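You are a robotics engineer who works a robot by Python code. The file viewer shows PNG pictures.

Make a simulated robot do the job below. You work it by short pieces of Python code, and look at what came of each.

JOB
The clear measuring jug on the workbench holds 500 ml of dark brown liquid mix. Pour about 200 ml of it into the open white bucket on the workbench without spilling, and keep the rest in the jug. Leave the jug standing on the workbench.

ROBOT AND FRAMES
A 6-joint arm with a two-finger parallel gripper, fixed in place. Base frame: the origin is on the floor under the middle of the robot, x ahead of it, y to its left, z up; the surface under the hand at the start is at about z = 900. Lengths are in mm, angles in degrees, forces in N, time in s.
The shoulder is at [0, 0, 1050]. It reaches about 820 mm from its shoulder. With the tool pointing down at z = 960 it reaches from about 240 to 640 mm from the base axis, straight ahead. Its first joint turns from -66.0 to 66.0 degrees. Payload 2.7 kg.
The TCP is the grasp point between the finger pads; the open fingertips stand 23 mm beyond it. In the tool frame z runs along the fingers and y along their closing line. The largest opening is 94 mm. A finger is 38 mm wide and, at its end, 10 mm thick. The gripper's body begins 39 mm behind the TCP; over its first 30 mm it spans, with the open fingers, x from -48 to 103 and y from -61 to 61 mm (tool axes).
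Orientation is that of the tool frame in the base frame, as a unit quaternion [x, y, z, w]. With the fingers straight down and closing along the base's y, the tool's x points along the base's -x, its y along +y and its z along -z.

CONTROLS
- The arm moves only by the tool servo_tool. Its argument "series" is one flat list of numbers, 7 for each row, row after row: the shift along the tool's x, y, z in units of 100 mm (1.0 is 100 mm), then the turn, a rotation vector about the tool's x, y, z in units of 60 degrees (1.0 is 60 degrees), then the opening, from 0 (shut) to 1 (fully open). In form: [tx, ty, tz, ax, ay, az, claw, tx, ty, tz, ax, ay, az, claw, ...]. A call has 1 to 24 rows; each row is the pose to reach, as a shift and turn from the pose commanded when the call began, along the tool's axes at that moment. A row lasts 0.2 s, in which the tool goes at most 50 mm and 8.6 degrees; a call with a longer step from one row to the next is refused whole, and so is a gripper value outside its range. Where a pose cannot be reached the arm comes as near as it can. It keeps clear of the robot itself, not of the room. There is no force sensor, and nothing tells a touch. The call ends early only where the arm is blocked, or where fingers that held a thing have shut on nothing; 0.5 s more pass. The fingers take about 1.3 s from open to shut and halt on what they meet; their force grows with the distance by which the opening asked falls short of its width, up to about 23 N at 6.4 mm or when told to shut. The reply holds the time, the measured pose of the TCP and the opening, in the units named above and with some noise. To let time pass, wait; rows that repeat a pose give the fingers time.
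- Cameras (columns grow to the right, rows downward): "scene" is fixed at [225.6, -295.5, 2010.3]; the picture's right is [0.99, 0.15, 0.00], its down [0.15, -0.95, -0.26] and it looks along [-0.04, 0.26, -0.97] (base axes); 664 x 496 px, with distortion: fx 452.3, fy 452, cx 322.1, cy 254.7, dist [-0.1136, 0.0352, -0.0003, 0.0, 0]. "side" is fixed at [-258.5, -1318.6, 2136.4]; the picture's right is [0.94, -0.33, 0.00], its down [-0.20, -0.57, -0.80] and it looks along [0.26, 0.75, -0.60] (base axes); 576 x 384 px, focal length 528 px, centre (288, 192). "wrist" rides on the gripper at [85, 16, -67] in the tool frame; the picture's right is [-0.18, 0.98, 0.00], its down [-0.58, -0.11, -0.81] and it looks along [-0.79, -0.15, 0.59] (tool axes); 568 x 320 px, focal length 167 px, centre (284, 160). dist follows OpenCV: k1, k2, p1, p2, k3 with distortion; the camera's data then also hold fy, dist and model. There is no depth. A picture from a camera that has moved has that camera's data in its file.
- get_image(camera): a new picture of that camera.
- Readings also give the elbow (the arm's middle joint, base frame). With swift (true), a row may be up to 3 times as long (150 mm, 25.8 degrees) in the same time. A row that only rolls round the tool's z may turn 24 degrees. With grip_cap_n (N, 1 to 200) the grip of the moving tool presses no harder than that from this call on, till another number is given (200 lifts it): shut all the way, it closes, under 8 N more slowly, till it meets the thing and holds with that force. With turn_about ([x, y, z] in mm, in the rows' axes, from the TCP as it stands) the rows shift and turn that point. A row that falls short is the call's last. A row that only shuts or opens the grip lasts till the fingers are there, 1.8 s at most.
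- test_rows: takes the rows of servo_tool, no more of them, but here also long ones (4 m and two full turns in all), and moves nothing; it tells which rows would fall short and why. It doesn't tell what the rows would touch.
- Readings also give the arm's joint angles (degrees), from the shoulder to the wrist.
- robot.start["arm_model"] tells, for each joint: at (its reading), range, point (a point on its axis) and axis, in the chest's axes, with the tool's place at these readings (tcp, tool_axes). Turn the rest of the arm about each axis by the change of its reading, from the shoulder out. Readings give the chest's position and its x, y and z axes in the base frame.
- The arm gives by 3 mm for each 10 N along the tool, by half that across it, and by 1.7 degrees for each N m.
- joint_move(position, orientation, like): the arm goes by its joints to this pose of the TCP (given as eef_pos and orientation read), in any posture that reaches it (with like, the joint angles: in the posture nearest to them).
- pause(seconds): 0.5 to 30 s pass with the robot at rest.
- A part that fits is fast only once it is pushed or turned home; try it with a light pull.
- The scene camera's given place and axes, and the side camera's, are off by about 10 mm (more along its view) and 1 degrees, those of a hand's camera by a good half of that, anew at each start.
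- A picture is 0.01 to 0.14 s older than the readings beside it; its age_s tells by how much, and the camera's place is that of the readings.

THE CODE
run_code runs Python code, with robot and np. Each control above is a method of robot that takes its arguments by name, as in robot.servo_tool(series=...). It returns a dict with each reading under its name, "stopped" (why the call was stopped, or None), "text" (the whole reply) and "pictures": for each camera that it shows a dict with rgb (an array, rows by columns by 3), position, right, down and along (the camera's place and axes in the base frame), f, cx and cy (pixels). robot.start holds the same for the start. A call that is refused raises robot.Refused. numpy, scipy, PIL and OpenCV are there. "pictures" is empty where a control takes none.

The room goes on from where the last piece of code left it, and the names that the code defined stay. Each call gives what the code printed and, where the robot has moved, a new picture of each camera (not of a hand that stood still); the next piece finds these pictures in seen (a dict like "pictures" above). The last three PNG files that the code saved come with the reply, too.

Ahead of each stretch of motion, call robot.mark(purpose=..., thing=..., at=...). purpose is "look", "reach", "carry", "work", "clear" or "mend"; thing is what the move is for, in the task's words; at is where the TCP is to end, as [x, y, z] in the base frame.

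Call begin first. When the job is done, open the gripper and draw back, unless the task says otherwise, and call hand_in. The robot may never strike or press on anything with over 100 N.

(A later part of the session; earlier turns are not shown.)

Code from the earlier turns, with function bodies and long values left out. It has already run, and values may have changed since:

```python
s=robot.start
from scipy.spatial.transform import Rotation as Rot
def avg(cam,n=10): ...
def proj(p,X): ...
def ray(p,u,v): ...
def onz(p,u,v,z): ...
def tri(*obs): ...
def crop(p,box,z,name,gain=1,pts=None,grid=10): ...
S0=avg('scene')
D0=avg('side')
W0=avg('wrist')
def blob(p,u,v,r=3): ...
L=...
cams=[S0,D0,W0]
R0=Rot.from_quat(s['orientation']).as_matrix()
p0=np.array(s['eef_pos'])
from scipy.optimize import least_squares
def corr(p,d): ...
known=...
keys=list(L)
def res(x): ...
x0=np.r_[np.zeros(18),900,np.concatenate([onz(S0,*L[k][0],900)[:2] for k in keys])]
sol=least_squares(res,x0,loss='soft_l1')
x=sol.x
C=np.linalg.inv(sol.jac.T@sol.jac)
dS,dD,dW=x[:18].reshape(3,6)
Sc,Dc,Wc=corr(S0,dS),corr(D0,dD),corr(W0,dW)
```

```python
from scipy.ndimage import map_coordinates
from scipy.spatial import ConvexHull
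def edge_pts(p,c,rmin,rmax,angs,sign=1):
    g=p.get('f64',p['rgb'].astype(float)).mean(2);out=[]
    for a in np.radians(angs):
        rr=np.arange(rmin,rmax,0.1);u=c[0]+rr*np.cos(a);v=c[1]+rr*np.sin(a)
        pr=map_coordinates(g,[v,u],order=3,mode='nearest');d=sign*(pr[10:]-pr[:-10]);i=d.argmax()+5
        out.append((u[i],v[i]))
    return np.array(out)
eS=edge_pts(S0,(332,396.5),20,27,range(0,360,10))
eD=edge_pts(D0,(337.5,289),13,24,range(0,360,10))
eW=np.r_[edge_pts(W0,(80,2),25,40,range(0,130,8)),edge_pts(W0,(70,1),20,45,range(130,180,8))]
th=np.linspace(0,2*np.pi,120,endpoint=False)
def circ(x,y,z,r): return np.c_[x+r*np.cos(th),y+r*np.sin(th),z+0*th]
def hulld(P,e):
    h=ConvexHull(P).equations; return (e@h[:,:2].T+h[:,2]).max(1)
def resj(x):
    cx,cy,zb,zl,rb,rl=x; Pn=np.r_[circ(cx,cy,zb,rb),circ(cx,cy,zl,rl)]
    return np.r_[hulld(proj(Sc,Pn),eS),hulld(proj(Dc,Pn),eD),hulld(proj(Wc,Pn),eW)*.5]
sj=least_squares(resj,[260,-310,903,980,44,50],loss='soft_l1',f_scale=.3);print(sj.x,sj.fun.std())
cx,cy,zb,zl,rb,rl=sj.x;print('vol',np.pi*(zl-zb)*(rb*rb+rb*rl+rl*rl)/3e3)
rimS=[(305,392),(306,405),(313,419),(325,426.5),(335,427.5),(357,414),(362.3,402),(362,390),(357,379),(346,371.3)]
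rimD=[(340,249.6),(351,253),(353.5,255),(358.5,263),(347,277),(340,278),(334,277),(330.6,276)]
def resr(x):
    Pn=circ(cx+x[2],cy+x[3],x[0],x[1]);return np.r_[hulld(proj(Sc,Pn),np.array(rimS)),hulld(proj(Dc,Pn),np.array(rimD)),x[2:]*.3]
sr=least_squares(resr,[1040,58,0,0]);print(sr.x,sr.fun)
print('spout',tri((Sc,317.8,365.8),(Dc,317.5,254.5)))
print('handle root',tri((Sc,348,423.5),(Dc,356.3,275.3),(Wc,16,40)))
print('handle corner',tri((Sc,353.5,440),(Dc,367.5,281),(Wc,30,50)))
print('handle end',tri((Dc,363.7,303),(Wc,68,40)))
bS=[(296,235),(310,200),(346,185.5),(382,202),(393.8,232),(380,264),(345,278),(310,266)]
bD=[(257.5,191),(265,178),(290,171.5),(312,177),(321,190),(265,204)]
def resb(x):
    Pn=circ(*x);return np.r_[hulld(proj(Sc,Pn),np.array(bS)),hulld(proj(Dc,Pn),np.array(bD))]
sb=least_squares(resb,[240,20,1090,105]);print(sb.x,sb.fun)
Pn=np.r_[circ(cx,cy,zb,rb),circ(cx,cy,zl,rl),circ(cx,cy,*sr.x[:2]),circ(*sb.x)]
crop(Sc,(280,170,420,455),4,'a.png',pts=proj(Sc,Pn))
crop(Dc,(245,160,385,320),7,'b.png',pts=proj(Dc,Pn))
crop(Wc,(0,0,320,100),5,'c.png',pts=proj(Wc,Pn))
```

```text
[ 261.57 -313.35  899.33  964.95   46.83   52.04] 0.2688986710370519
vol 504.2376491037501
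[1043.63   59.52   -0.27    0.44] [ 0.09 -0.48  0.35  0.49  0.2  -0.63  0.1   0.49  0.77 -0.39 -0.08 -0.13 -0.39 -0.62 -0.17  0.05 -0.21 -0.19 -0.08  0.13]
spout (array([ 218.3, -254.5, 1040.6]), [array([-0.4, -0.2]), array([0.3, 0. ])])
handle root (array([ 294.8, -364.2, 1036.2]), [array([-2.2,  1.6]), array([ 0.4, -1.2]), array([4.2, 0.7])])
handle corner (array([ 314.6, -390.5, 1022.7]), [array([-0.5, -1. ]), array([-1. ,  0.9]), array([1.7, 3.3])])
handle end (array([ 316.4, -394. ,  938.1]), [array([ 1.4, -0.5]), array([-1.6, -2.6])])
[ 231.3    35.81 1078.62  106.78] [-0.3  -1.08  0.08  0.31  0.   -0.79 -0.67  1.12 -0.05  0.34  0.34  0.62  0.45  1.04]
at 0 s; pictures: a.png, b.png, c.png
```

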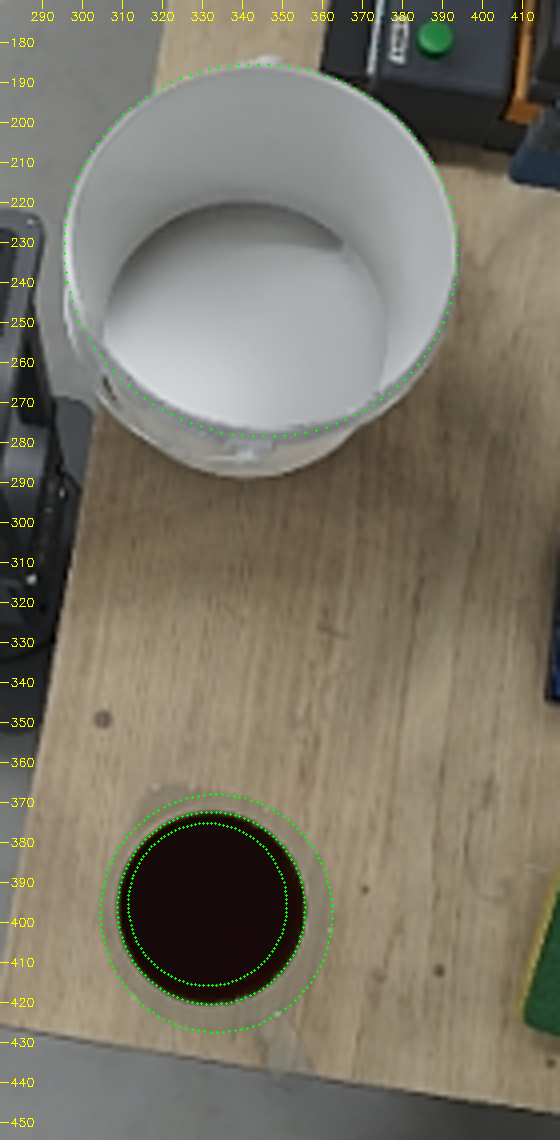

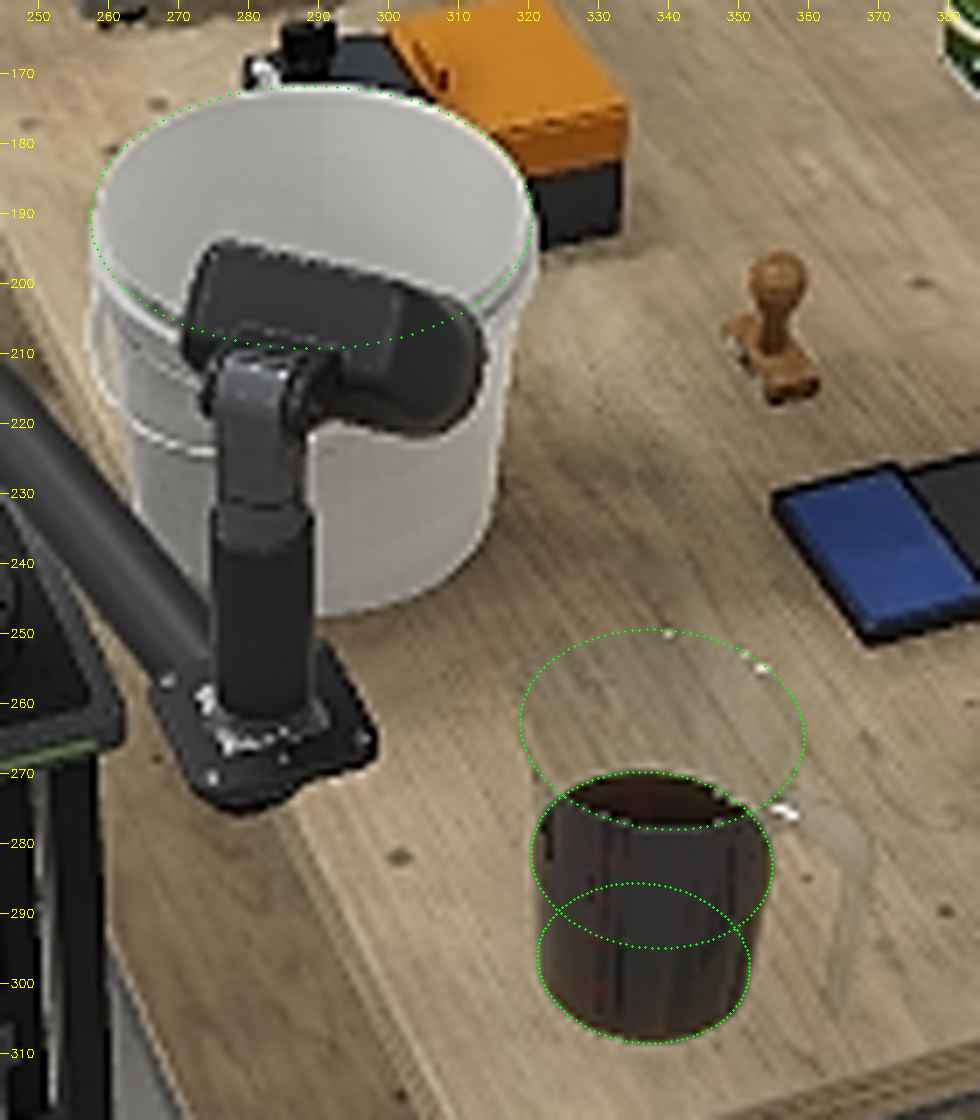

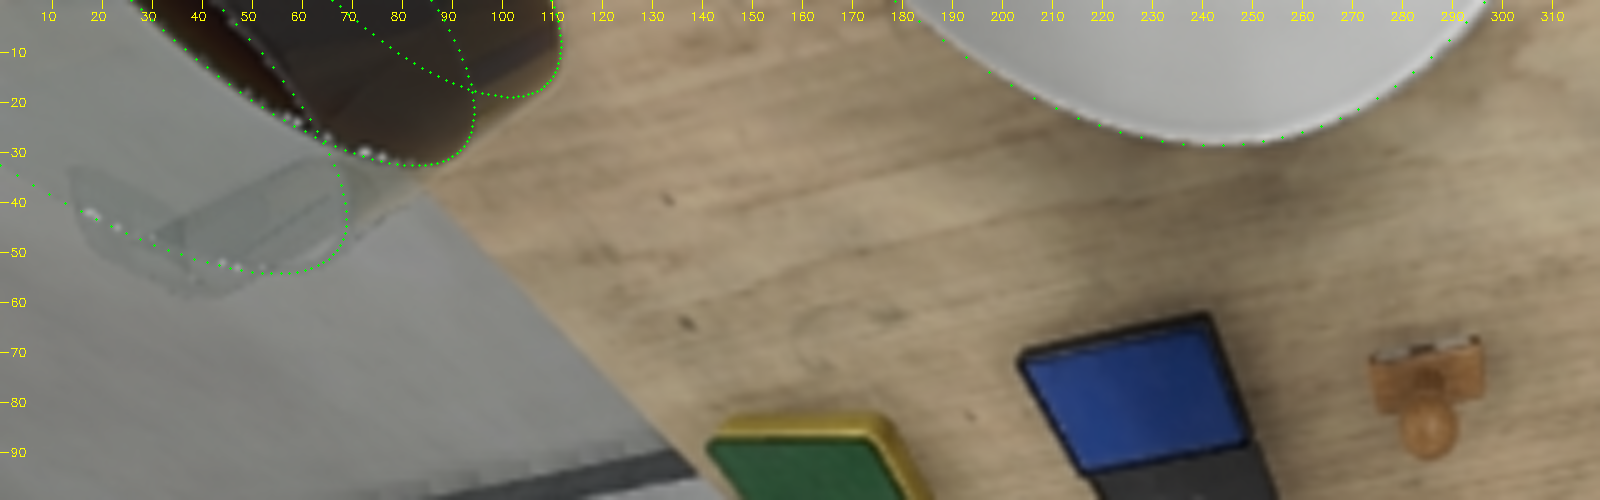

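```python
print('pole bend',tri((Sc,178,323),(Dc,236,214)),'foot',tri((Sc,218,336),(Dc,239,303)),'end',tri((Sc,160,485),(Dc,283,263)))
def onplane(p,u,v,P0,n):
    d=ray(p,u,v); return p['position']+d*((np.array(P0)-p['position'])@n)/(d@n)
for uv,y in [((358,93),47),((392,163),47),((351.5,135),47),((212.5,117),-47),((189,182),-47),((235,150),-47)]:
    print(uv,R0.T@(onplane(Wc,*uv,p0+R0@[0,y,0],R0[:,1])-p0))
for uv in [(400,156),(425,153),(439,174),(396,176),(409,176)]:
    print('x19',uv,R0.T@(onplane(Wc,*uv,p0+R0@[19,0,0],R0[:,0])-p0))
J0=np.array([cx,cy,0])
for uv in [(343.5,427),(345.5,435),(348.5,440),(352,443),(358,440),(357.5,436),(352,423),(317.8,365.8)]:
    X=onz(Sc,*uv,1030)-J0; a=np.radians(-55); print(uv,X@[np.cos(a),np.sin(a),0],X@[-np.sin(a),np.cos(a),0])
# volume against tilt
kk=(rl-rb)/(zl-zb)
def vol_plane(s0,m,H=144.3):  # liquid where s > s0+m*u ; u from inner bottom
    u=np.linspace(0,H,600);r=rb+kk*u;d=np.clip((s0+m*u)/r,-1,1)
    return np.trapezoid(r*r*(np.arccos(d)-d*np.sqrt(1-d*d)),u)/1e3
def vol_tilt(t,sl=72,ul=142,h=0):
    t=np.radians(t);m=1/np.tan(t);return vol_plane(sl-m*ul-h/np.sin(t),m)
for t in range(44,76,2): print(t,round(vol_tilt(t)),round(vol_tilt(t,72,144.3)),round(vol_tilt(t,h=3)),round(vol_tilt(t,58.3,144.3)))
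crop(Sc,(330,410,370,450),22,'a.png',3,grid=5)
crop(Dc,(345,265,380,310),22,'b.png',3,grid=5)
crop(Wc,(5,20,90,65),14,'c.png',5,grid=5)
```

```text
pole bend (array([ -20.7, -233. , 1248.4]), [array([1.8, 1.4]), array([-1.3, -0.4])]) foot (array([ -31.3, -220.8,  887.2]), [array([1.5, 1.1]), array([-1.4, -0.4])]) end (array([  21.2, -481.8, 1281.3]), [array([4.2, 3.2]), array([-3.4, -0.6])])
(358, 93) [19.67 47.   19.62]
(392, 163) [ 20.84  47.   -31.48]
(351.5, 135) [-12.65  47.    16.61]
(212.5, 117) [ 18.17 -47.    20.8 ]
(189, 182) [ 17.51 -47.   -28.78]
(235, 150) [-18.57 -47.    21.51]
x19 (400, 156) [ 19.    52.2  -27.28]
x19 (425, 153) [ 19.    61.84 -27.08]
x19 (439, 174) [ 19.    62.03 -37.25]
x19 (396, 176) [ 19.    47.24 -36.49]
x19 (409, 176) [ 19.    51.73 -36.99]
(343.5, 427) 62.64732865055064 -7.754247077293221
(345.5, 435) 78.69076228077687 -11.149679637453206
(348.5, 440) 90.26803706930762 -10.049103032927263
(352, 443) 98.744903174806 -6.271924523287241
(358, 440) 98.91994534379226 7.412872987560043
(357.5, 436) 91.3956217098943 10.059302952469166
(352, 423) 63.26697291380299 11.532771594162016
(317.8, 365.8) -72.5956116098883 -1.0231844186041346
44 580 600 617 719
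46 539 559 577 685
48 495 515 534 649
50 449 469 489 610
52 401 420 441 569
54 354 371 393 525
56 308 324 345 478
58 265 279 300 432
60 224 236 257 386
62 185 196 216 342
64 150 159 179 299
66 118 126 144 258
68 89 95 112 220
70 63 68 83 183
72 41 45 58 149
74 23 26 37 117
at 0 s; pictures: a.png, b.png, c.png
```

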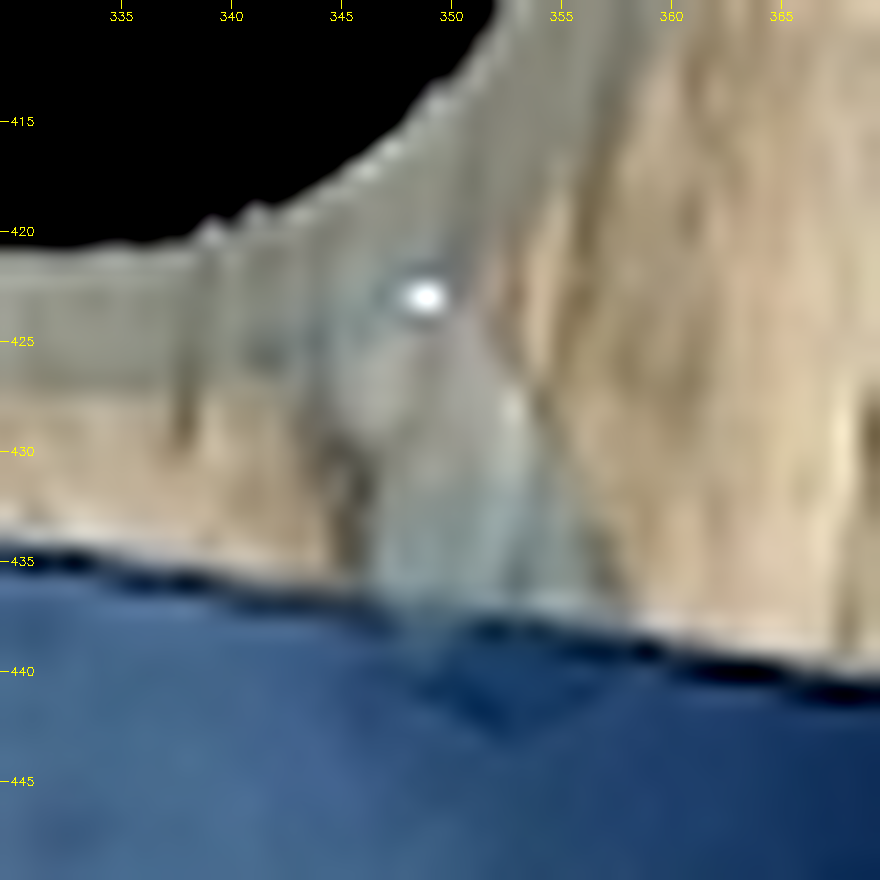

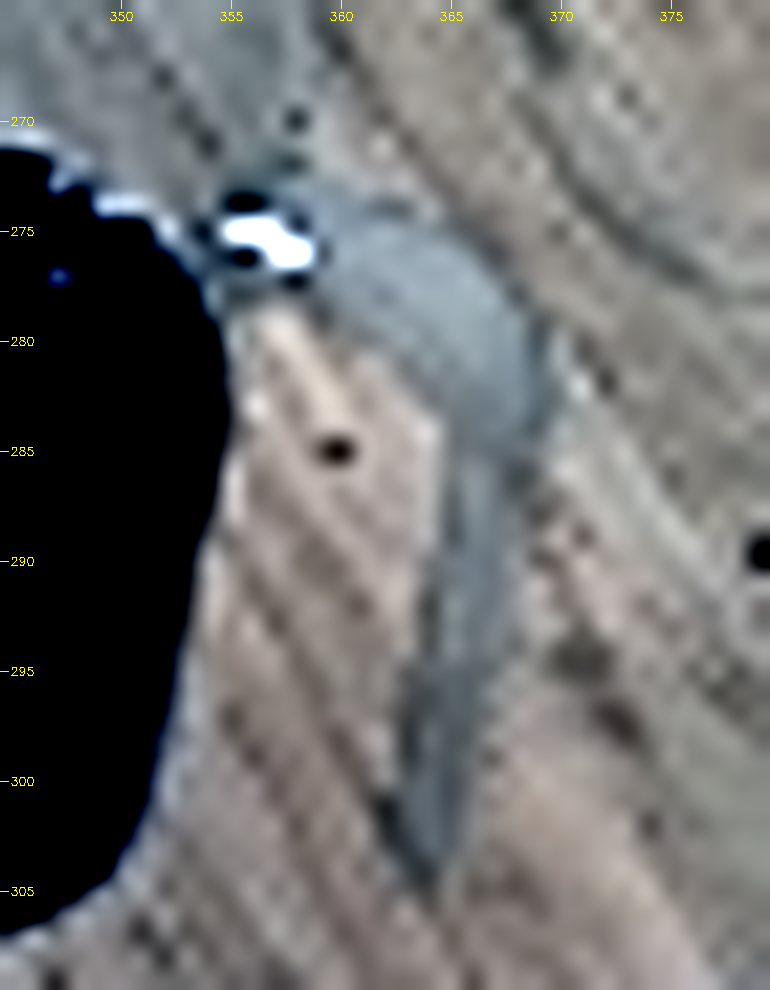

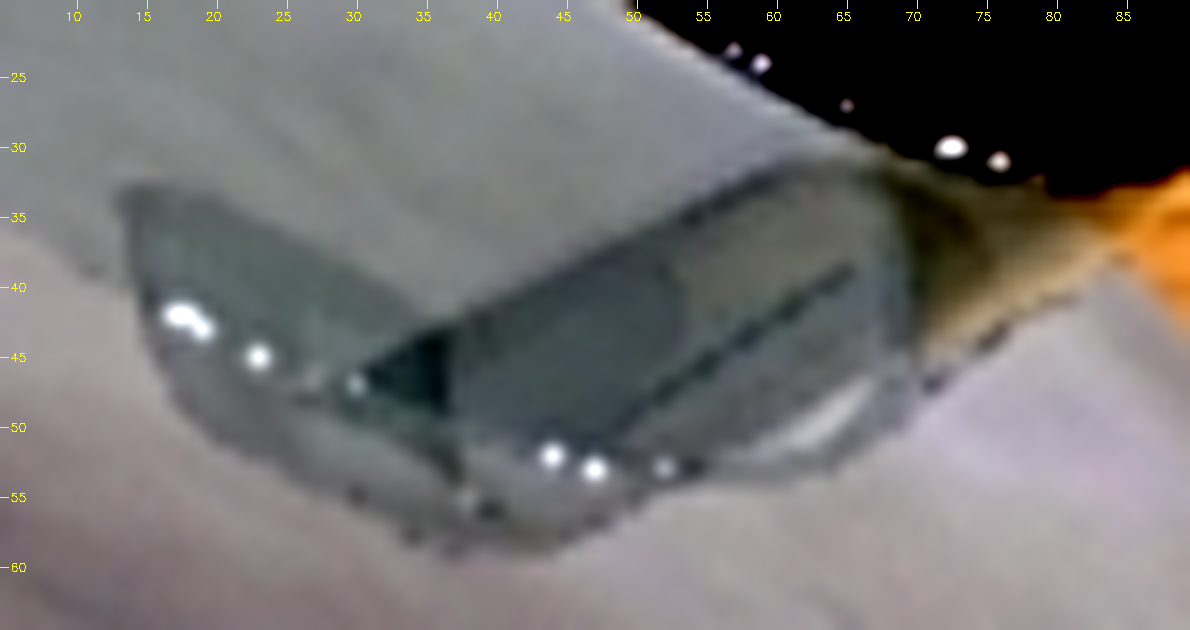

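```python
a=np.radians(-55); hdir=np.array([np.cos(a),np.sin(a),0]); ndir=np.array([-np.sin(a),np.cos(a),0])
for uv in [(356,275.3),(361,276.7),(365,279),(367,283),(366.3,290),(365,298),(363.8,303.5)]:
    X=onplane(Dc,*uv,J0,ndir)-J0; print(uv,round(X@hdir,1),round(X[2],1))
am=s['arm_model'];AX=np.array(am['axis']);PT=np.array(am['point']);AT=np.array(am['at']);RG=np.array(am['range']);idx=[0,1,3,4,5,6]
def fk(q):
    R=np.eye(3);t=np.zeros(3);pts=[]
    for i in idx:
        pts.append(R@PT[i]+t+[0,0,1050])
        Ri=Rot.from_rotvec(AX[i]/np.linalg.norm(AX[i])*np.radians(q[i]-AT[i])).as_matrix()
        t=t+R@(PT[i]-Ri@PT[i]);R=R@Ri
    return R@am['tcp']+t+[0,0,1050],R@np.array(am['tool_axes']).T,np.array(pts)
def ik(p,R,q0):
    def f(v):
        q=np.zeros(7);q[idx]=v;pp,RR,_=fk(q);return np.r_[pp-p,200*Rot.from_matrix(RR@R.T).as_rotvec()]
    so=least_squares(f,np.clip(np.array(q0)[idx],RG[idx,0]+.01,RG[idx,1]-.01),bounds=(RG[idx,0],RG[idx,1]));q=np.zeros(7);q[idx]=so.x;return q,np.linalg.norm(so.fun)
def Rjug(az,tilt):  # columns: spout dir, left, up
    return (Rot.from_euler('z',az,degrees=True)*Rot.from_euler('y',tilt,degrees=True)).as_matrix()
alpha=3.
Rjt=Rot.from_euler('y',-alpha,degrees=True).as_matrix()@np.diag([1,-1,-1.])
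pjt=np.array([-81,0,1010-zb]); lipj=np.array([72.6,0,142])
Jb=np.array([cx,cy,zb])
Rg=Rjug(125.3,0)@Rjt;pg=Jb+Rjug(125.3,0)@pjt
print(Rg,pg); qg,e=ik(pg,Rg,AT);print(qg,e)
for az in (90,110,125,145,160):
    q=qg;print('az',az)
    for tilt,lz in [(0,1240),(30,1190),(45,1150),(58,1125)]:
        Rj=Rjug(az,tilt);sd=Rjug(az,0)[:,0];lip=np.array([231,36,lz])-30*sd
        p=lip+Rj@(pjt-lipj);q,e=ik(p,Rj@Rjt,q);P_=fk(q)[2];print(' ',tilt,p.round(),q.round(),round(e,1),'elbow',P_[2].round(),'wrist',P_[4].round())
```

```text
(356, 275.3) 58.1 1028.0
(361, 276.7) 74.3 1031.8
(365, 279) 87.5 1030.2
(367, 283) 95.1 1018.3
(366.3, 290) 95.7 989.5
(365, 298) 94.7 954.7
(363.8, 303.5) 93.1 929.6
[[-0.58  0.82 -0.03]
 [ 0.82  0.58  0.04]
 [ 0.05  0.   -1.  ]] [ 308.38 -379.46 1010.  ]
[45.37 33.02  0.   84.1   0.53 65.84  9.1 ] 2.0478254773820966e-13
az 90
  0 [ 231. -148. 1209.] [ 24. -13.   0. 106.   3.  89.  66.] 0.0 elbow [ -42.   19. 1368.] wrist [ 231. -157. 1380.]
  30 [ 231. -143. 1240.] [  5. -21.   0. 114. -27.  85.  87.] 0.0 elbow [ -86.    8. 1359.] wrist [ 231.  -65. 1393.]
  45 [ 231. -125. 1236.] [ -7. -23.   0. 122. -42.  87. 101.] 0.0 elbow [ -97.  -11. 1356.] wrist [ 231.  -10. 1364.]
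  58 [ 231. -102. 1239.] [-17. -22.   0. 127. -52.  95. 112.] 0.0 elbow [ -90.  -27. 1357.] wrist [ 231.   39. 1337.]
az 110
  0 [ 294. -137. 1209.] [18. -4.  0. 97.  2. 89. 52.] 0.0 elbow [   6.   -2. 1371.] wrist [ 297. -145. 1380.]
  30 [ 292. -132. 1240.] [  3. -15.   0. 109. -25.  76.  71.] 0.0 elbow [ -54.    3. 1367.] wrist [ 265.  -58. 1393.]
  45 [ 286. -115. 1236.] [ -7. -20.   0. 120. -43.  74.  87.] 0.0 elbow [ -81.  -10. 1361.] wrist [ 247.   -7. 1364.]
  58 [ 278.  -94. 1239.] [-16. -22.   0. 128. -57.  78. 101.] 0.0 elbow [ -91.  -26. 1357.] wrist [ 230.   39. 1337.]
az 125
  0 [ 336. -114. 1209.] [12.  2.  0. 91.  2. 90. 43.] 0.0 elbow [  38.   -8. 1369.] wrist [ 341. -122. 1380.]
  30 [ 333. -110. 1240.] [  0. -11.   0. 105. -23.  71.  59.] 0.0 elbow [ -34.    0. 1369.] wrist [ 289.  -46. 1393.]
  45 [ 323.  -96. 1236.] [ -8. -18.   0. 118. -41.  64.  76.] 0.0 elbow [ -70.  -10. 1363.] wrist [ 257.   -1. 1364.]
  58 [ 310.  -77. 1239.] [-16. -22.   0. 128. -58.  66.  92.] 0.0 elbow [ -92.  -26. 1357.] wrist [ 229.   38. 1337.]
az 145
  0 [ 381.  -69. 1209.] [ 4.  8.  0. 84.  2. 91. 31.] 0.0 elbow [  72.   -5. 1363.] wrist [ 389.  -74. 1380.]
  30 [ 377.  -66. 1240.] [ -4.  -7.   0. 101. -18.  66.  44.] 0.0 elbow [ -11.   -1. 1371.] wrist [ 313.  -22. 1393.]
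  45 [ 363.  -56. 1236.] [-10. -16.   0. 116. -36.  53.  61.] 0.0 elbow [ -58.  -11. 1366.] wrist [ 268.   10. 1364.]
  58 [ 344.  -43. 1239.] [-16. -23.   0. 128. -57.  49.  80.] 0.0 elbow [ -93.  -26. 1356.] wrist [ 229.   38. 1337.]
az 160
  0 [ 404.  -27. 1209.] [-3. 11.  0. 80.  1. 92. 23.] 0.0 elbow [  90.    4. 1358.] wrist [ 412.  -30. 1380.]
  30 [ 399.  -25. 1240.] [ -9.  -5.   0.  98. -14.  63.  32.] 0.0 elbow [   0.    0. 1371.] wrist [ 325.    2. 1393.]
  45 [ 382.  -19. 1236.] [-13. -15.   0. 114. -30.  47.  47.] 0.0 elbow [ -51.  -12. 1367.] wrist [ 274.   20. 1364.]
  58 [ 361.  -11. 1239.] [-17. -23.   0. 128. -52.  38.  68.] 0.0 elbow [ -93.  -28. 1356.] wrist [ 228.   37. 1337.]
at 0 s; pictures: none, as the robot has not moved
```

```python
cmd={'p':np.array([351.3,72.1,1294.5]),'R':np.diag([-1,1,-1.])}
def rows(poses):
    out=[]
    for p,R,g in poses:
        out+=list(cmd['R'].T@(p-cmd['p'])/100)+list(Rot.from_matrix(cmd['R'].T@R).as_rotvec(degrees=True)/60)+[g]
    return [float(v) for v in out]
log=[]
def go(poses,**kw):
    r=robot.servo_tool(series=rows(poses),**kw)
    cmd['p'],cmd['R']=np.array(poses[-1][0]),poses[-1][1]
    Rm=Rot.from_quat(r['orientation']).as_matrix()
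    print('t',r['t'],'stopped',r['stopped'],'pos',r['eef_pos'],'err',np.array(r['eef_pos'])-cmd['p'],'rot err',Rot.from_matrix(cmd['R'].T@Rm).as_rotvec(degrees=True),'open',r['opening'])
    log.append(r);return r
def slerp(Ra,Rb,t): return Ra@Rot.from_rotvec(t*Rot.from_matrix(Ra.T@Rb).as_rotvec()).as_matrix()
def bez(Ps,t):
    Ps=[np.array(p,float) for p in Ps]
    while len(Ps)>1: Ps=[(1-t)*a+t*b for a,b in zip(Ps[:-1],Ps[1:])]
    return Ps[0]
ss=lambda t:(lambda t:3*t*t-2*t**3)(np.clip(t,0,1))
mj=lambda t:(lambda t:10*t**3-15*t**4+6*t**5)(np.clip(t,0,1))
def arc(Ps,n,prof=ss):
    tt=np.linspace(0,1,400);B=np.array([bez(Ps,t) for t in tt]);d=np.r_[0,np.cumsum(np.linalg.norm(np.diff(B,axis=0),axis=1))]
    return [bez(Ps,np.interp(prof(i/n)*d[-1],d,tt)) for i in range(1,n+1)]
ppre=pg-Rg[:,2]*70
n=19
pts=arc([cmd['p'],[345,-150,1290],pg-Rg[:,2]*230,ppre],n)
g_pre=56/94
poses=[(p,slerp(cmd['R'],Rg,ss((i+1)/(n-2))),1+(g_pre-1)*ss((i+1)/12)) for i,p in enumerate(pts)]
print(np.linalg.norm(np.diff(pts,axis=0),axis=1).max())
print(robot.test_rows(series=rows(poses))['text'])
robot.mark(purpose='reach',thing='clear measuring jug',at=[float(v) for v in pg])
r=go(poses)
S1=avg('scene');D1=avg('side');W1=avg('wrist',20)
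crop(W1,(0,0,568,320),3,'a.png',grid=20)
```

```text
43.69936880794435
every row is in reach
t 4.2 stopped None pos [311.3, -381.5, 1079.6] err [ 0.8   0.95 -0.3 ] rot err [ 0.09 -0.08  0.13] open 56.0
at 4 s; pictures: scene, wrist, side, a.png
```

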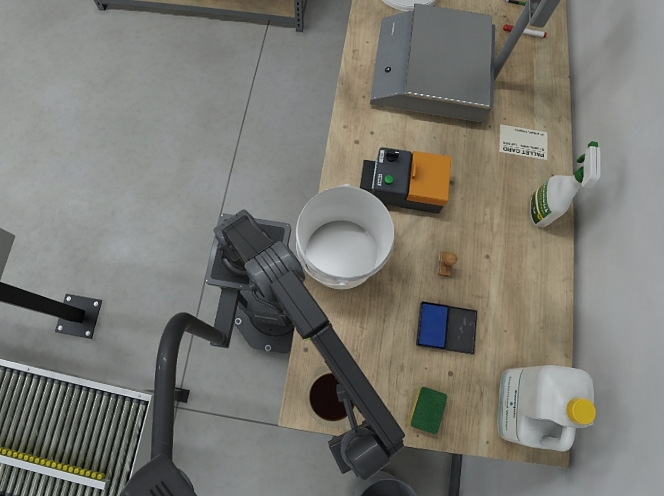

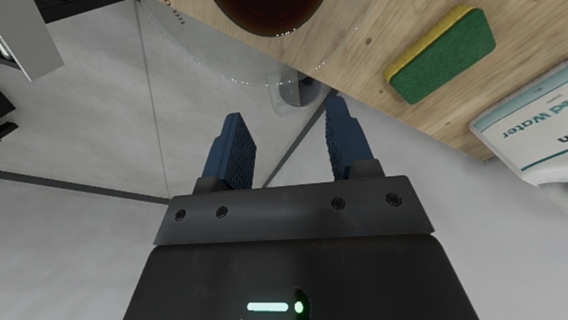

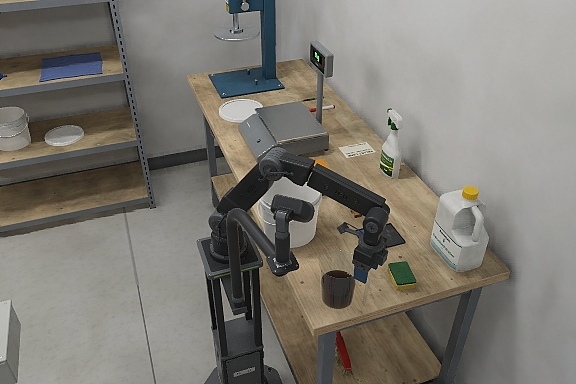

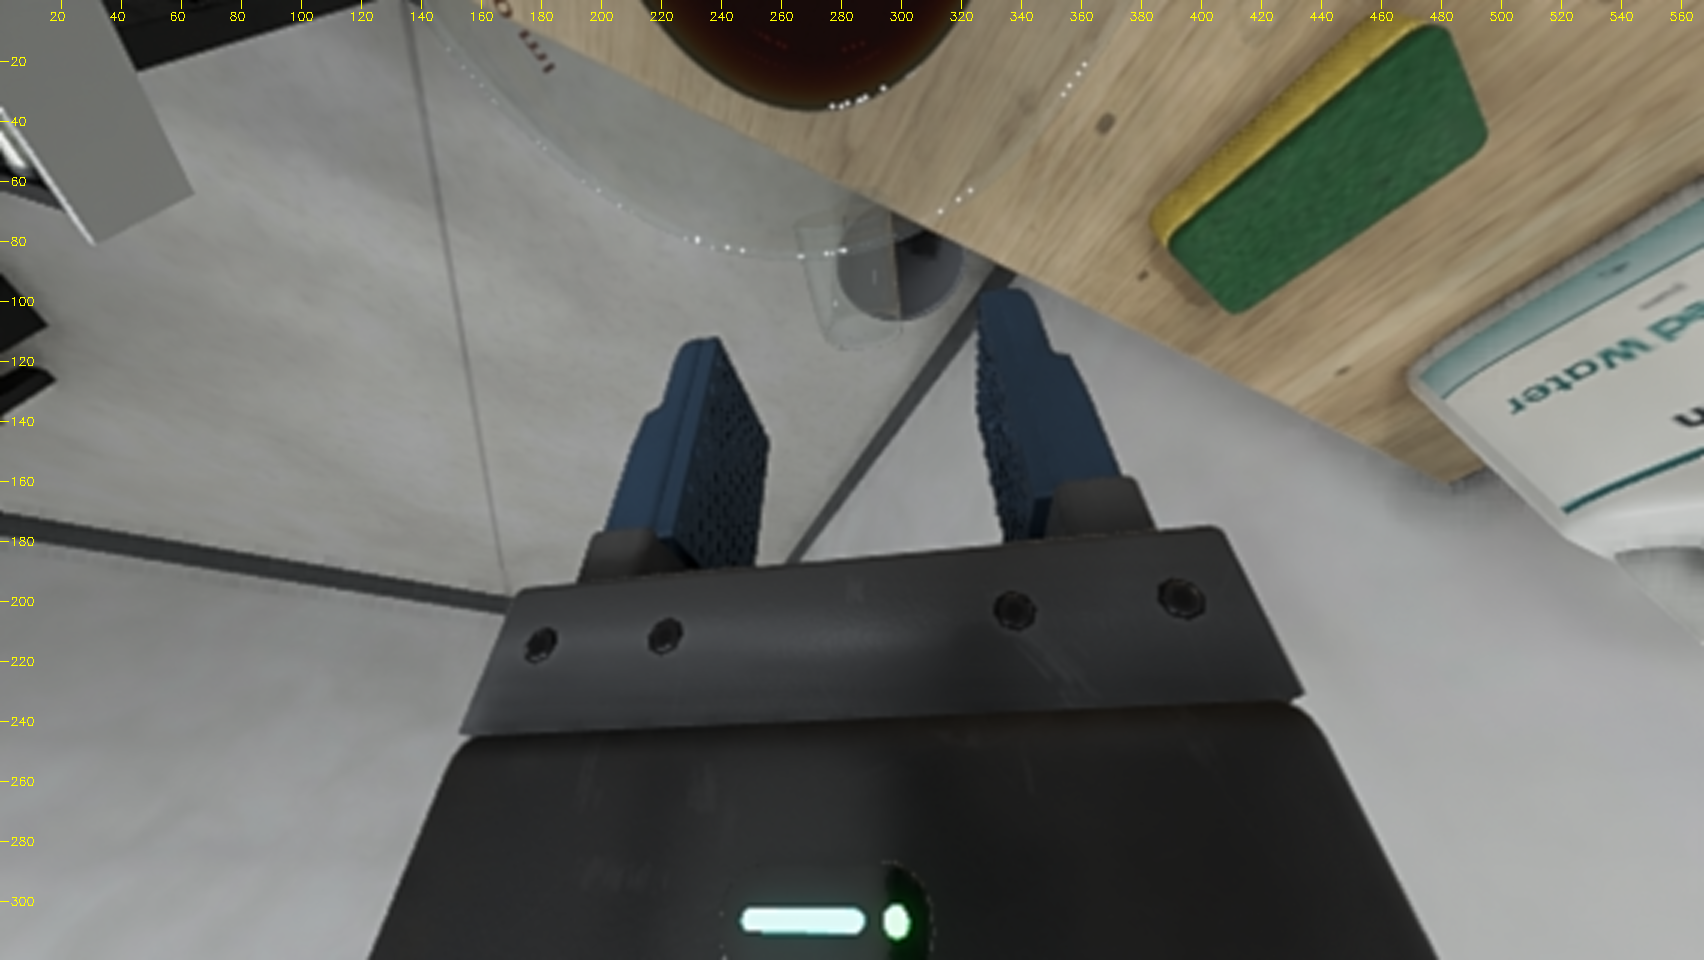

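```python
W1c=corr(W1,dW);D1c=corr(D1,dD);S1c=corr(S1,dS)
def handle_pts(J0,az):
    a=np.radians(az);h=-np.array([np.cos(a),np.sin(a),0]);n=np.array([-h[1],h[0],0]);out=[]
    pr=np.array([(58.5,1028),(74,1031.8),(87.5,1030),(95,1018),(95.7,990),(93,930)])
    for A,B in zip(pr[:-1],pr[1:]):
        for t in np.linspace(0,1,6):
            r_,z_=A+(B-A)*t
            for w in(-10,10): out.append(np.array([J0[0],J0[1],z_])+r_*h+w*n)
    return np.array(out)
Pn=np.r_[circ(cx,cy,zl,rl),circ(cx,cy,*sr.x[:2]),handle_pts(J0,125.3),np.c_[x[19:].reshape(-1,2),np.full(len(keys),x[18])]]
p1=np.array(r['eef_pos']);R1=Rot.from_quat(r['orientation']).as_matrix()
F=np.array([p1+R1@[a,b,23] for a in(-19,19) for b in(-38,-28,28,38)])
crop(W1c,(130,0,400,160),6,'a.png',pts=proj(W1c,np.r_[Pn,F]))
crop(W1c,(250,55,320,125),14,'b.png',3,grid=5)
crop(D1c,(315,215,395,315),10,'c.png',1.5,pts=proj(D1c,F))
print(proj(D1c,F))
```

```text
[[364.22 282.54]
 [365.92 280.4 ]
 [375.21 268.74]
 [376.82 266.72]
 [352.37 276.41]
 [354.11 274.32]
 [363.58 262.94]
 [365.22 260.96]]
at 4 s; pictures: a.png, b.png, c.png
```

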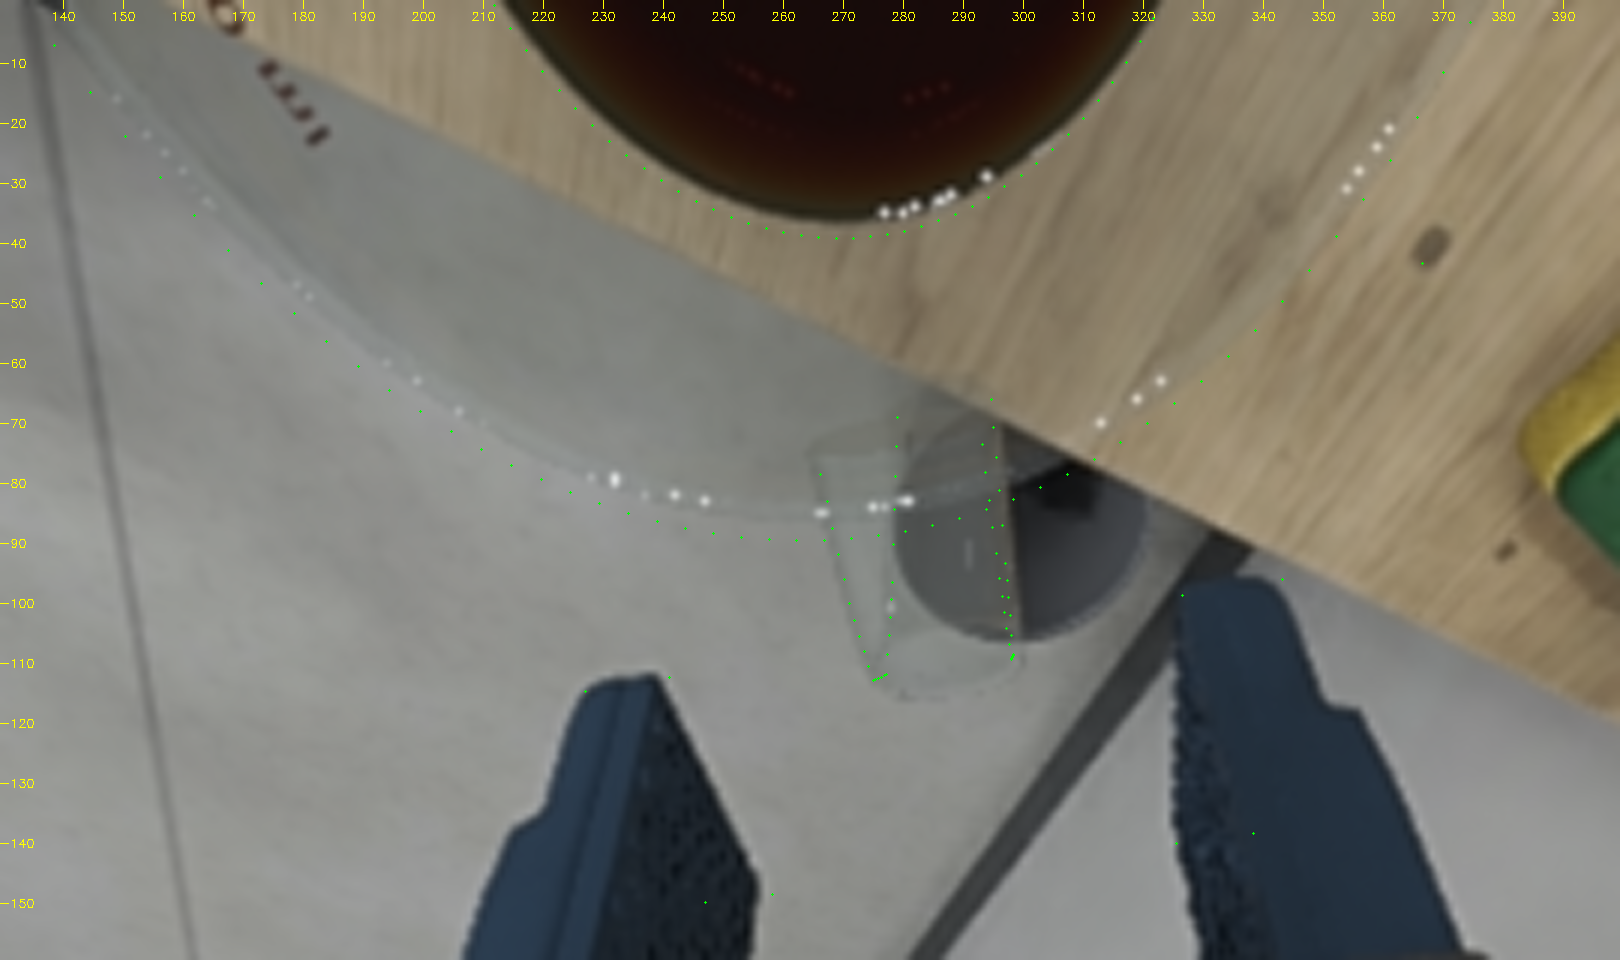

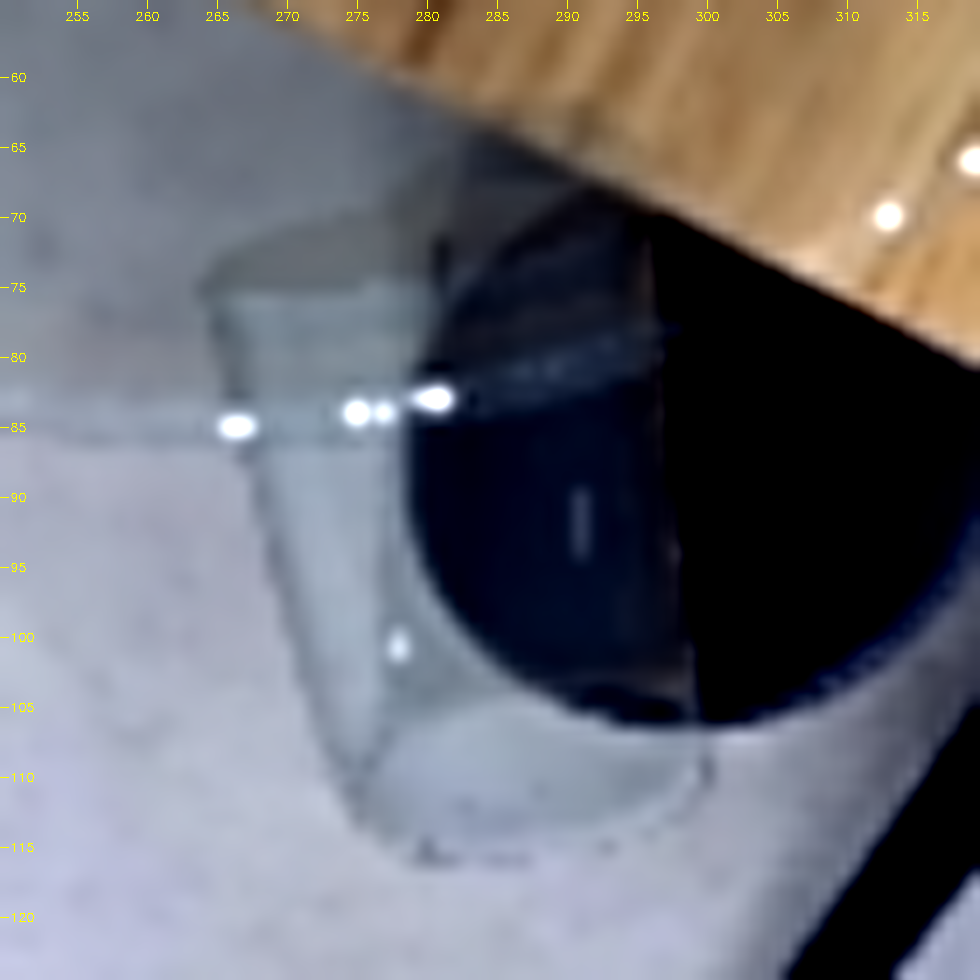

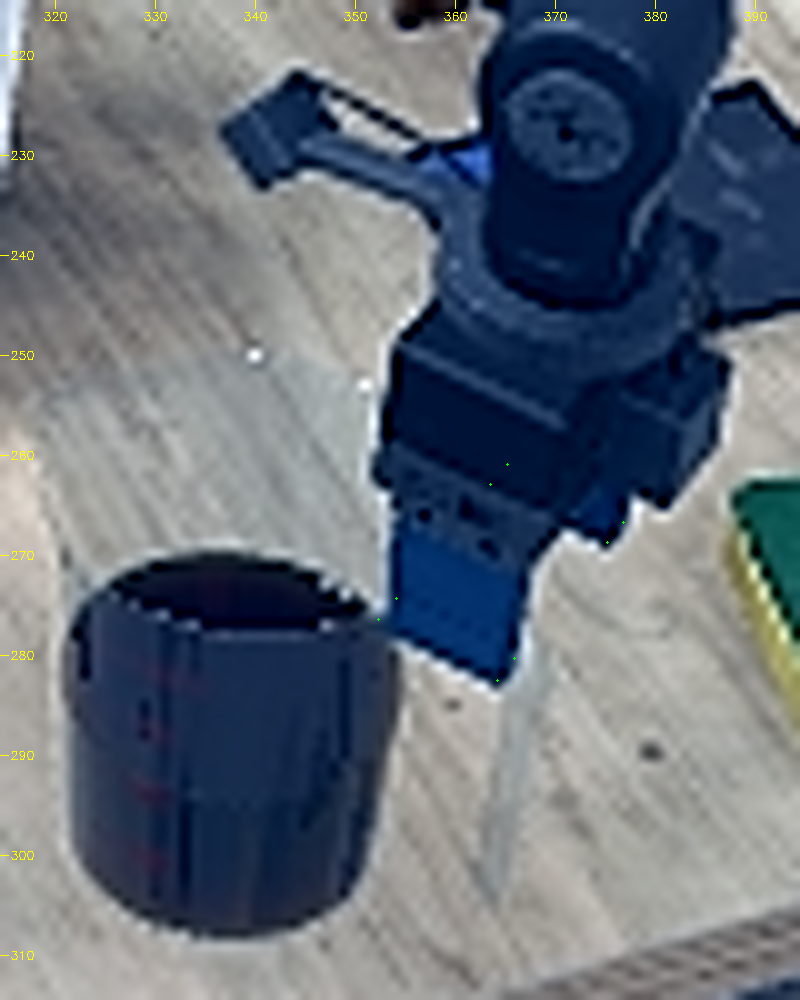

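```python
for k in L: L[k]=list(L[k][:3])+[None]
L['K3'][3]=blob(W1,368,40.8,5);L['K6'][3]=blob(W1,447,123.3,4)
L['K10']=[blob(S0,417.3,435.3,2),None,None,blob(W1,380.5,91.3,3)]
L['K8']=[(489.5,126),None,L['K8'][2],None]
keys=[k for k in L if k[0]!='T']
print(L['K3'],L['K6'],L['K10'])
eW1=edge_pts(W1,(268,-15),42,62,[a for a in range(22,162,6) if not 56<a<84])
rimW1=np.array([(149,16),(154,22),(160,28),(164,33),(179,47),(194,60),(199,63),(206,68),(228,79),(242,82),(247,83),(275,84),(281,83),(313,70),(319,66),(323,63),(354,31),(359,24),(361,21)])
known2=known+[(1,p1+R1@[-19,-38,23],(364.3,283.2)),(1,p1+R1@[19,-38,23],(352.7,277.5)),(1,p1+R1@[-19,28,23],(375.3,269.2))]
fW=[(3,p1+R1@[19,-28,22],(239.3,111.8)),(3,p1+R1@[-19,-28,22],(256.3,146)),(3,p1+R1@[19,28,22],(326,96.8)),(2,p0+R0@[19,47,22],(358,92.5)),(2,p0+R0@[19,-47,22],(212.5,116.5)),(2,p0+R0@[-19,-47,22],(235,149.5))]
def res2(x,show=False):
    cs=[corr(S0,x[0:6]),corr(D0,x[6:12]),corr(corr(W0,x[12:18]),x[27:33]),corr(corr(W1,x[12:18]),x[33:39])]
    zt=x[18];cx,cy,zb,zl,rb,rl,zr,rr=x[19:27]; r=[]
    for j,k in enumerate(keys):
        X=[x[39+2*j],x[40+2*j],zt]
        for c,o in zip(cs,L[k]):
            if o: r+=list((proj(c,X)[0]-o)/0.3)
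    A=[np.array(r)]
    A.append(np.concatenate([(proj(cs[i],X)[0]-o)/0.8 for i,X,o in known2+fW]))
    Pn=np.r_[circ(cx,cy,zb,rb),circ(cx,cy,zl,rl)]
    A.append(np.concatenate([hulld(proj(c,Pn),e)/w for c,e,w in zip(cs,[eS,eD,eW,eW1],[.5,.5,.8,.5])]))
    Pr=circ(cx,cy,zr,rr)
    A.append(np.r_[hulld(proj(cs[0],Pr),np.array(rimS))/.6,hulld(proj(cs[1],Pr),np.array(rimD))/.6,hulld(proj(cs[3],circ(cx,cy,zr-.5,rr-1.2)),rimW1)/.8])
    A.append(np.r_[x[0:6]/[7,7,12,.7,.7,.7],x[6:12]/[7,7,12,.7,.7,.7],x[12:18]/[3,3,3,.5,.5,.5],(zt-900)/5,x[27:39]/([.5]*3+[.1]*3+[.5]*3+[.1]*3)])
    if show:
        for a in A: print(a.round(1))
    return np.concatenate(A)
x0=np.r_[x[:19],sj.x,sr.x[:2],np.zeros(12),np.concatenate([onz(Sc,*L[k][0],897)[:2] for k in keys])]
so2=least_squares(res2,x0,loss='soft_l1');y=so2.x;res2(y,True)
print(y[:18].reshape(3,6),y[18],y[19:27],y[27:39])
print(np.sqrt(np.diag(np.linalg.inv(so2.jac.T@so2.jac)))[18:27])
cx,cy,zb,zl,rb,rl,zr,rr=y[19:27];print('vol',np.pi*(zl-zb)*(rb*rb+rb*rl+rl*rl)/3e3)
dS,dD,dW=y[:18].reshape(3,6)
Sc,Dc,Wc,W1c=corr(S0,dS),corr(D0,dD),corr(corr(W0,dW),y[27:33]),corr(corr(W1,dW),y[33:39])
J0=np.array([cx,cy,0]);Rj0=Rjug(125.3,0)
print('spout',Rj0.T@(tri((Sc,317.8,365.8),(Dc,317.5,254.5))[0]-J0))
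for uv,z in [((264,75.3),1030),((296,70),1030),((270,100),1032),((298.5,96),1032),((274,112),1028),((300.3,108),1028),((288,116),1028)]:
    print(uv,Rj0.T@(onz(W1c,*uv,z+zr-1043.6)-J0))
```

```text
[(np.float64(389.36), np.float64(412.23)), (np.float64(379.55), np.float64(289.76)), (np.float64(136.91), np.float64(64.25)), (np.float64(368.02), np.float64(40.85))] [(np.float64(487.08), np.float64(442.02)), (np.float64(451.49), np.float64(278.56)), (np.float64(184.41), np.float64(131.98)), (np.float64(447.7), np.float64(123.67))] [(np.float64(417.36), np.float64(434.85)), None, None, (np.float64(380.87), np.float64(91.15))]
[-0.1  0.2 -0.3 -0.4 -0.1  0.2  0.2 -0.1 -0.2  0.1 -0.2 -0.  -0.1 -0.4  0.1  0.   0.5 -0.3 -0.2  0.3  0.4 -0.2  0.1  0.1 -0.2 -0.2  0.2 -0.1 -0.1  0.4  0.8
  0.  -0.6  0.2  0.1 -3.  -0.   0.3 -0.   0.2 -0.2 -0.3  0.   0.1 -0.1 -0.   0.8 -0.5 -0.1 -0.5  0.5  0.7 -0.7  0.8  0.6  0.2 -0.1  0.3  0.5  0.1  0.5 -0.1
  0.1  0.  -0.1  0.1 -0.6 -0.8 -0.4  0.5 -0.1 -0.2 -0.1  0.  -0.8  0.1  0.5  0.3]
[-0.6  0.1  0.4  0.   0.1 -0.   0.1 -0.2  0.2 -0.1 -0.2  0.1 -0.5 -0.5 -0.1  0.3  0.1 -0.5  1.1  2.5  0.2  0.9 -0.5 -0.7 -0.4 -1.8  0.3  0.8]
[-0.1 -0.1 -0.  -0.2  0.1  0.1  0.  -0.4  0.2 -0.3 -0.1  0.4  0.1  0.  -0.1  0.  -0.4 -0.4 -0.6 -0.2 -0.3  0.1  0.  -0.   0.1  0.2  0.   0.1 -0.2  0.2 -0.6
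 -0.1 -0.2 -0.3 -0.  -0.  -0.8  0.2 -0.5 -0.4 -0.2  0.3  0.   0.1  0.3 -0.1  0.3 -0.5 -0.1 -0.3  0.1  0.4 -0.2 -0.2 -0.3 -0.9 -0.2  0.1  0.1  0.1  0.4  0.
  0.2  0.4 -0.4  0.  -2.  -0.8  0.3  0.3  0.2 -0.2 -0.2 -0.1  0.1  0.6  0.5  0.4  0.  -3.5 -0.1  0.5  0.  -1.5 -1.9 -2.2  0.3 -2.   0.4  0.1  0.1 -0.   0.1
  0.1 -0.2 -0.2  0.8  0.4  0.6  0.6  0.1  0.2  0.1  0.2  0.1 -0.2  0.2 -0.1  0.1 -0.  -0.1 -0.1 -0.2 -0.  -0.1]
[ 0.6 -0.6  0.5  0.6  0.  -1.3  0.1  0.9  1.6 -0.1 -0.2 -0.3 -0.8 -1.1 -0.2  0.2 -0.1 -0.1  0.5  0.5 -0.2  0.4 -0.2  0.6  0.1  0.6  0.8 -0.7 -0.7 -0.4 -0.4
 -0.5 -0.5 -0.5  0.   0.1  0.1]
[-0.1 -1.   0.7  1.   0.7 -0.7  0.6 -0.7  0.5  0.4  0.4  0.6 -0.4  0.5 -0.3 -0.4  0.7  0.1 -0.3 -0.9 -1.  -0.3  0.5  0.1 -0.2  0.8  1.3  0.3 -0.7  0.   0.2]
[[-0.72 -7.02  8.48  0.67  0.52 -0.48]
 [ 3.96 -4.9   5.99  0.31  0.29  0.39]
 [-1.34  1.52 -0.86 -0.18  0.35  0.07]] 898.5186899369083 [ 262.21 -312.37  901.25  966.32   46.87   51.96 1045.47   59.03] [-0.47 -0.5  -0.15  0.05  0.01 -0.02  0.39  0.63  0.13 -0.07  0.    0.02]
[1.18 0.41 0.55 1.73 1.15 0.7  0.22 1.02 0.38]
vol 499.6320225453827
spout [  72.85    1.36 1041.9 ]
(264, 75.3) [ -56.36   10.99 1031.87]
(296, 70) [ -56.87  -11.67 1031.87]
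(270, 100) [ -74.64   11.15 1033.87]
(298.5, 96) [ -75.26  -11.16 1033.87]
(274, 112) [ -88.67   11.39 1029.87]
(300.3, 108) [ -88.75  -11.31 1029.87]
(288, 116) [ -94.9     0.21 1029.87]
at 4 s; pictures: none, as the robot has not moved
```

```python
Jb=np.array([cx,cy,zb]);AZ=125.3
pjt=np.array([-80.5,0,1010.5-zb])
pg=Jb+Rj0@pjt
off=np.array([0.6,0.6,-0.3])
pa=cmd['p'].copy();n=6
poses=[(pa+(pg-off-pa)*ss(i/n),Rg,(56-14*ss(i/n))/94) for i in range(1,n+1)]
robot.mark(purpose='reach',thing='clear measuring jug',at=[float(v) for v in pg])
r=go(poses)
W2=avg('wrist',20);D2=avg('side')
W2c=corr(W2,dW);D2c=corr(D2,dD)
Pn=np.r_[circ(cx,cy,zl,rl),circ(cx,cy,zr,rr),handle_pts(J0,AZ)+[0,0,2]]
crop(W2c,(0,0,568,320),3,'a.png',grid=20,pts=proj(W2c,Pn))
crop(D2c,(315,215,395,315),10,'c.png',1.5)
```

```text
t 5.8 stopped None pos [308.4, -377.1, 1011.1] err [0.28 1.57 0.3 ] rot err [0.14 0.02 0.13] open 43.0
at 6 s; pictures: scene, wrist, side, a.png, c.png
```

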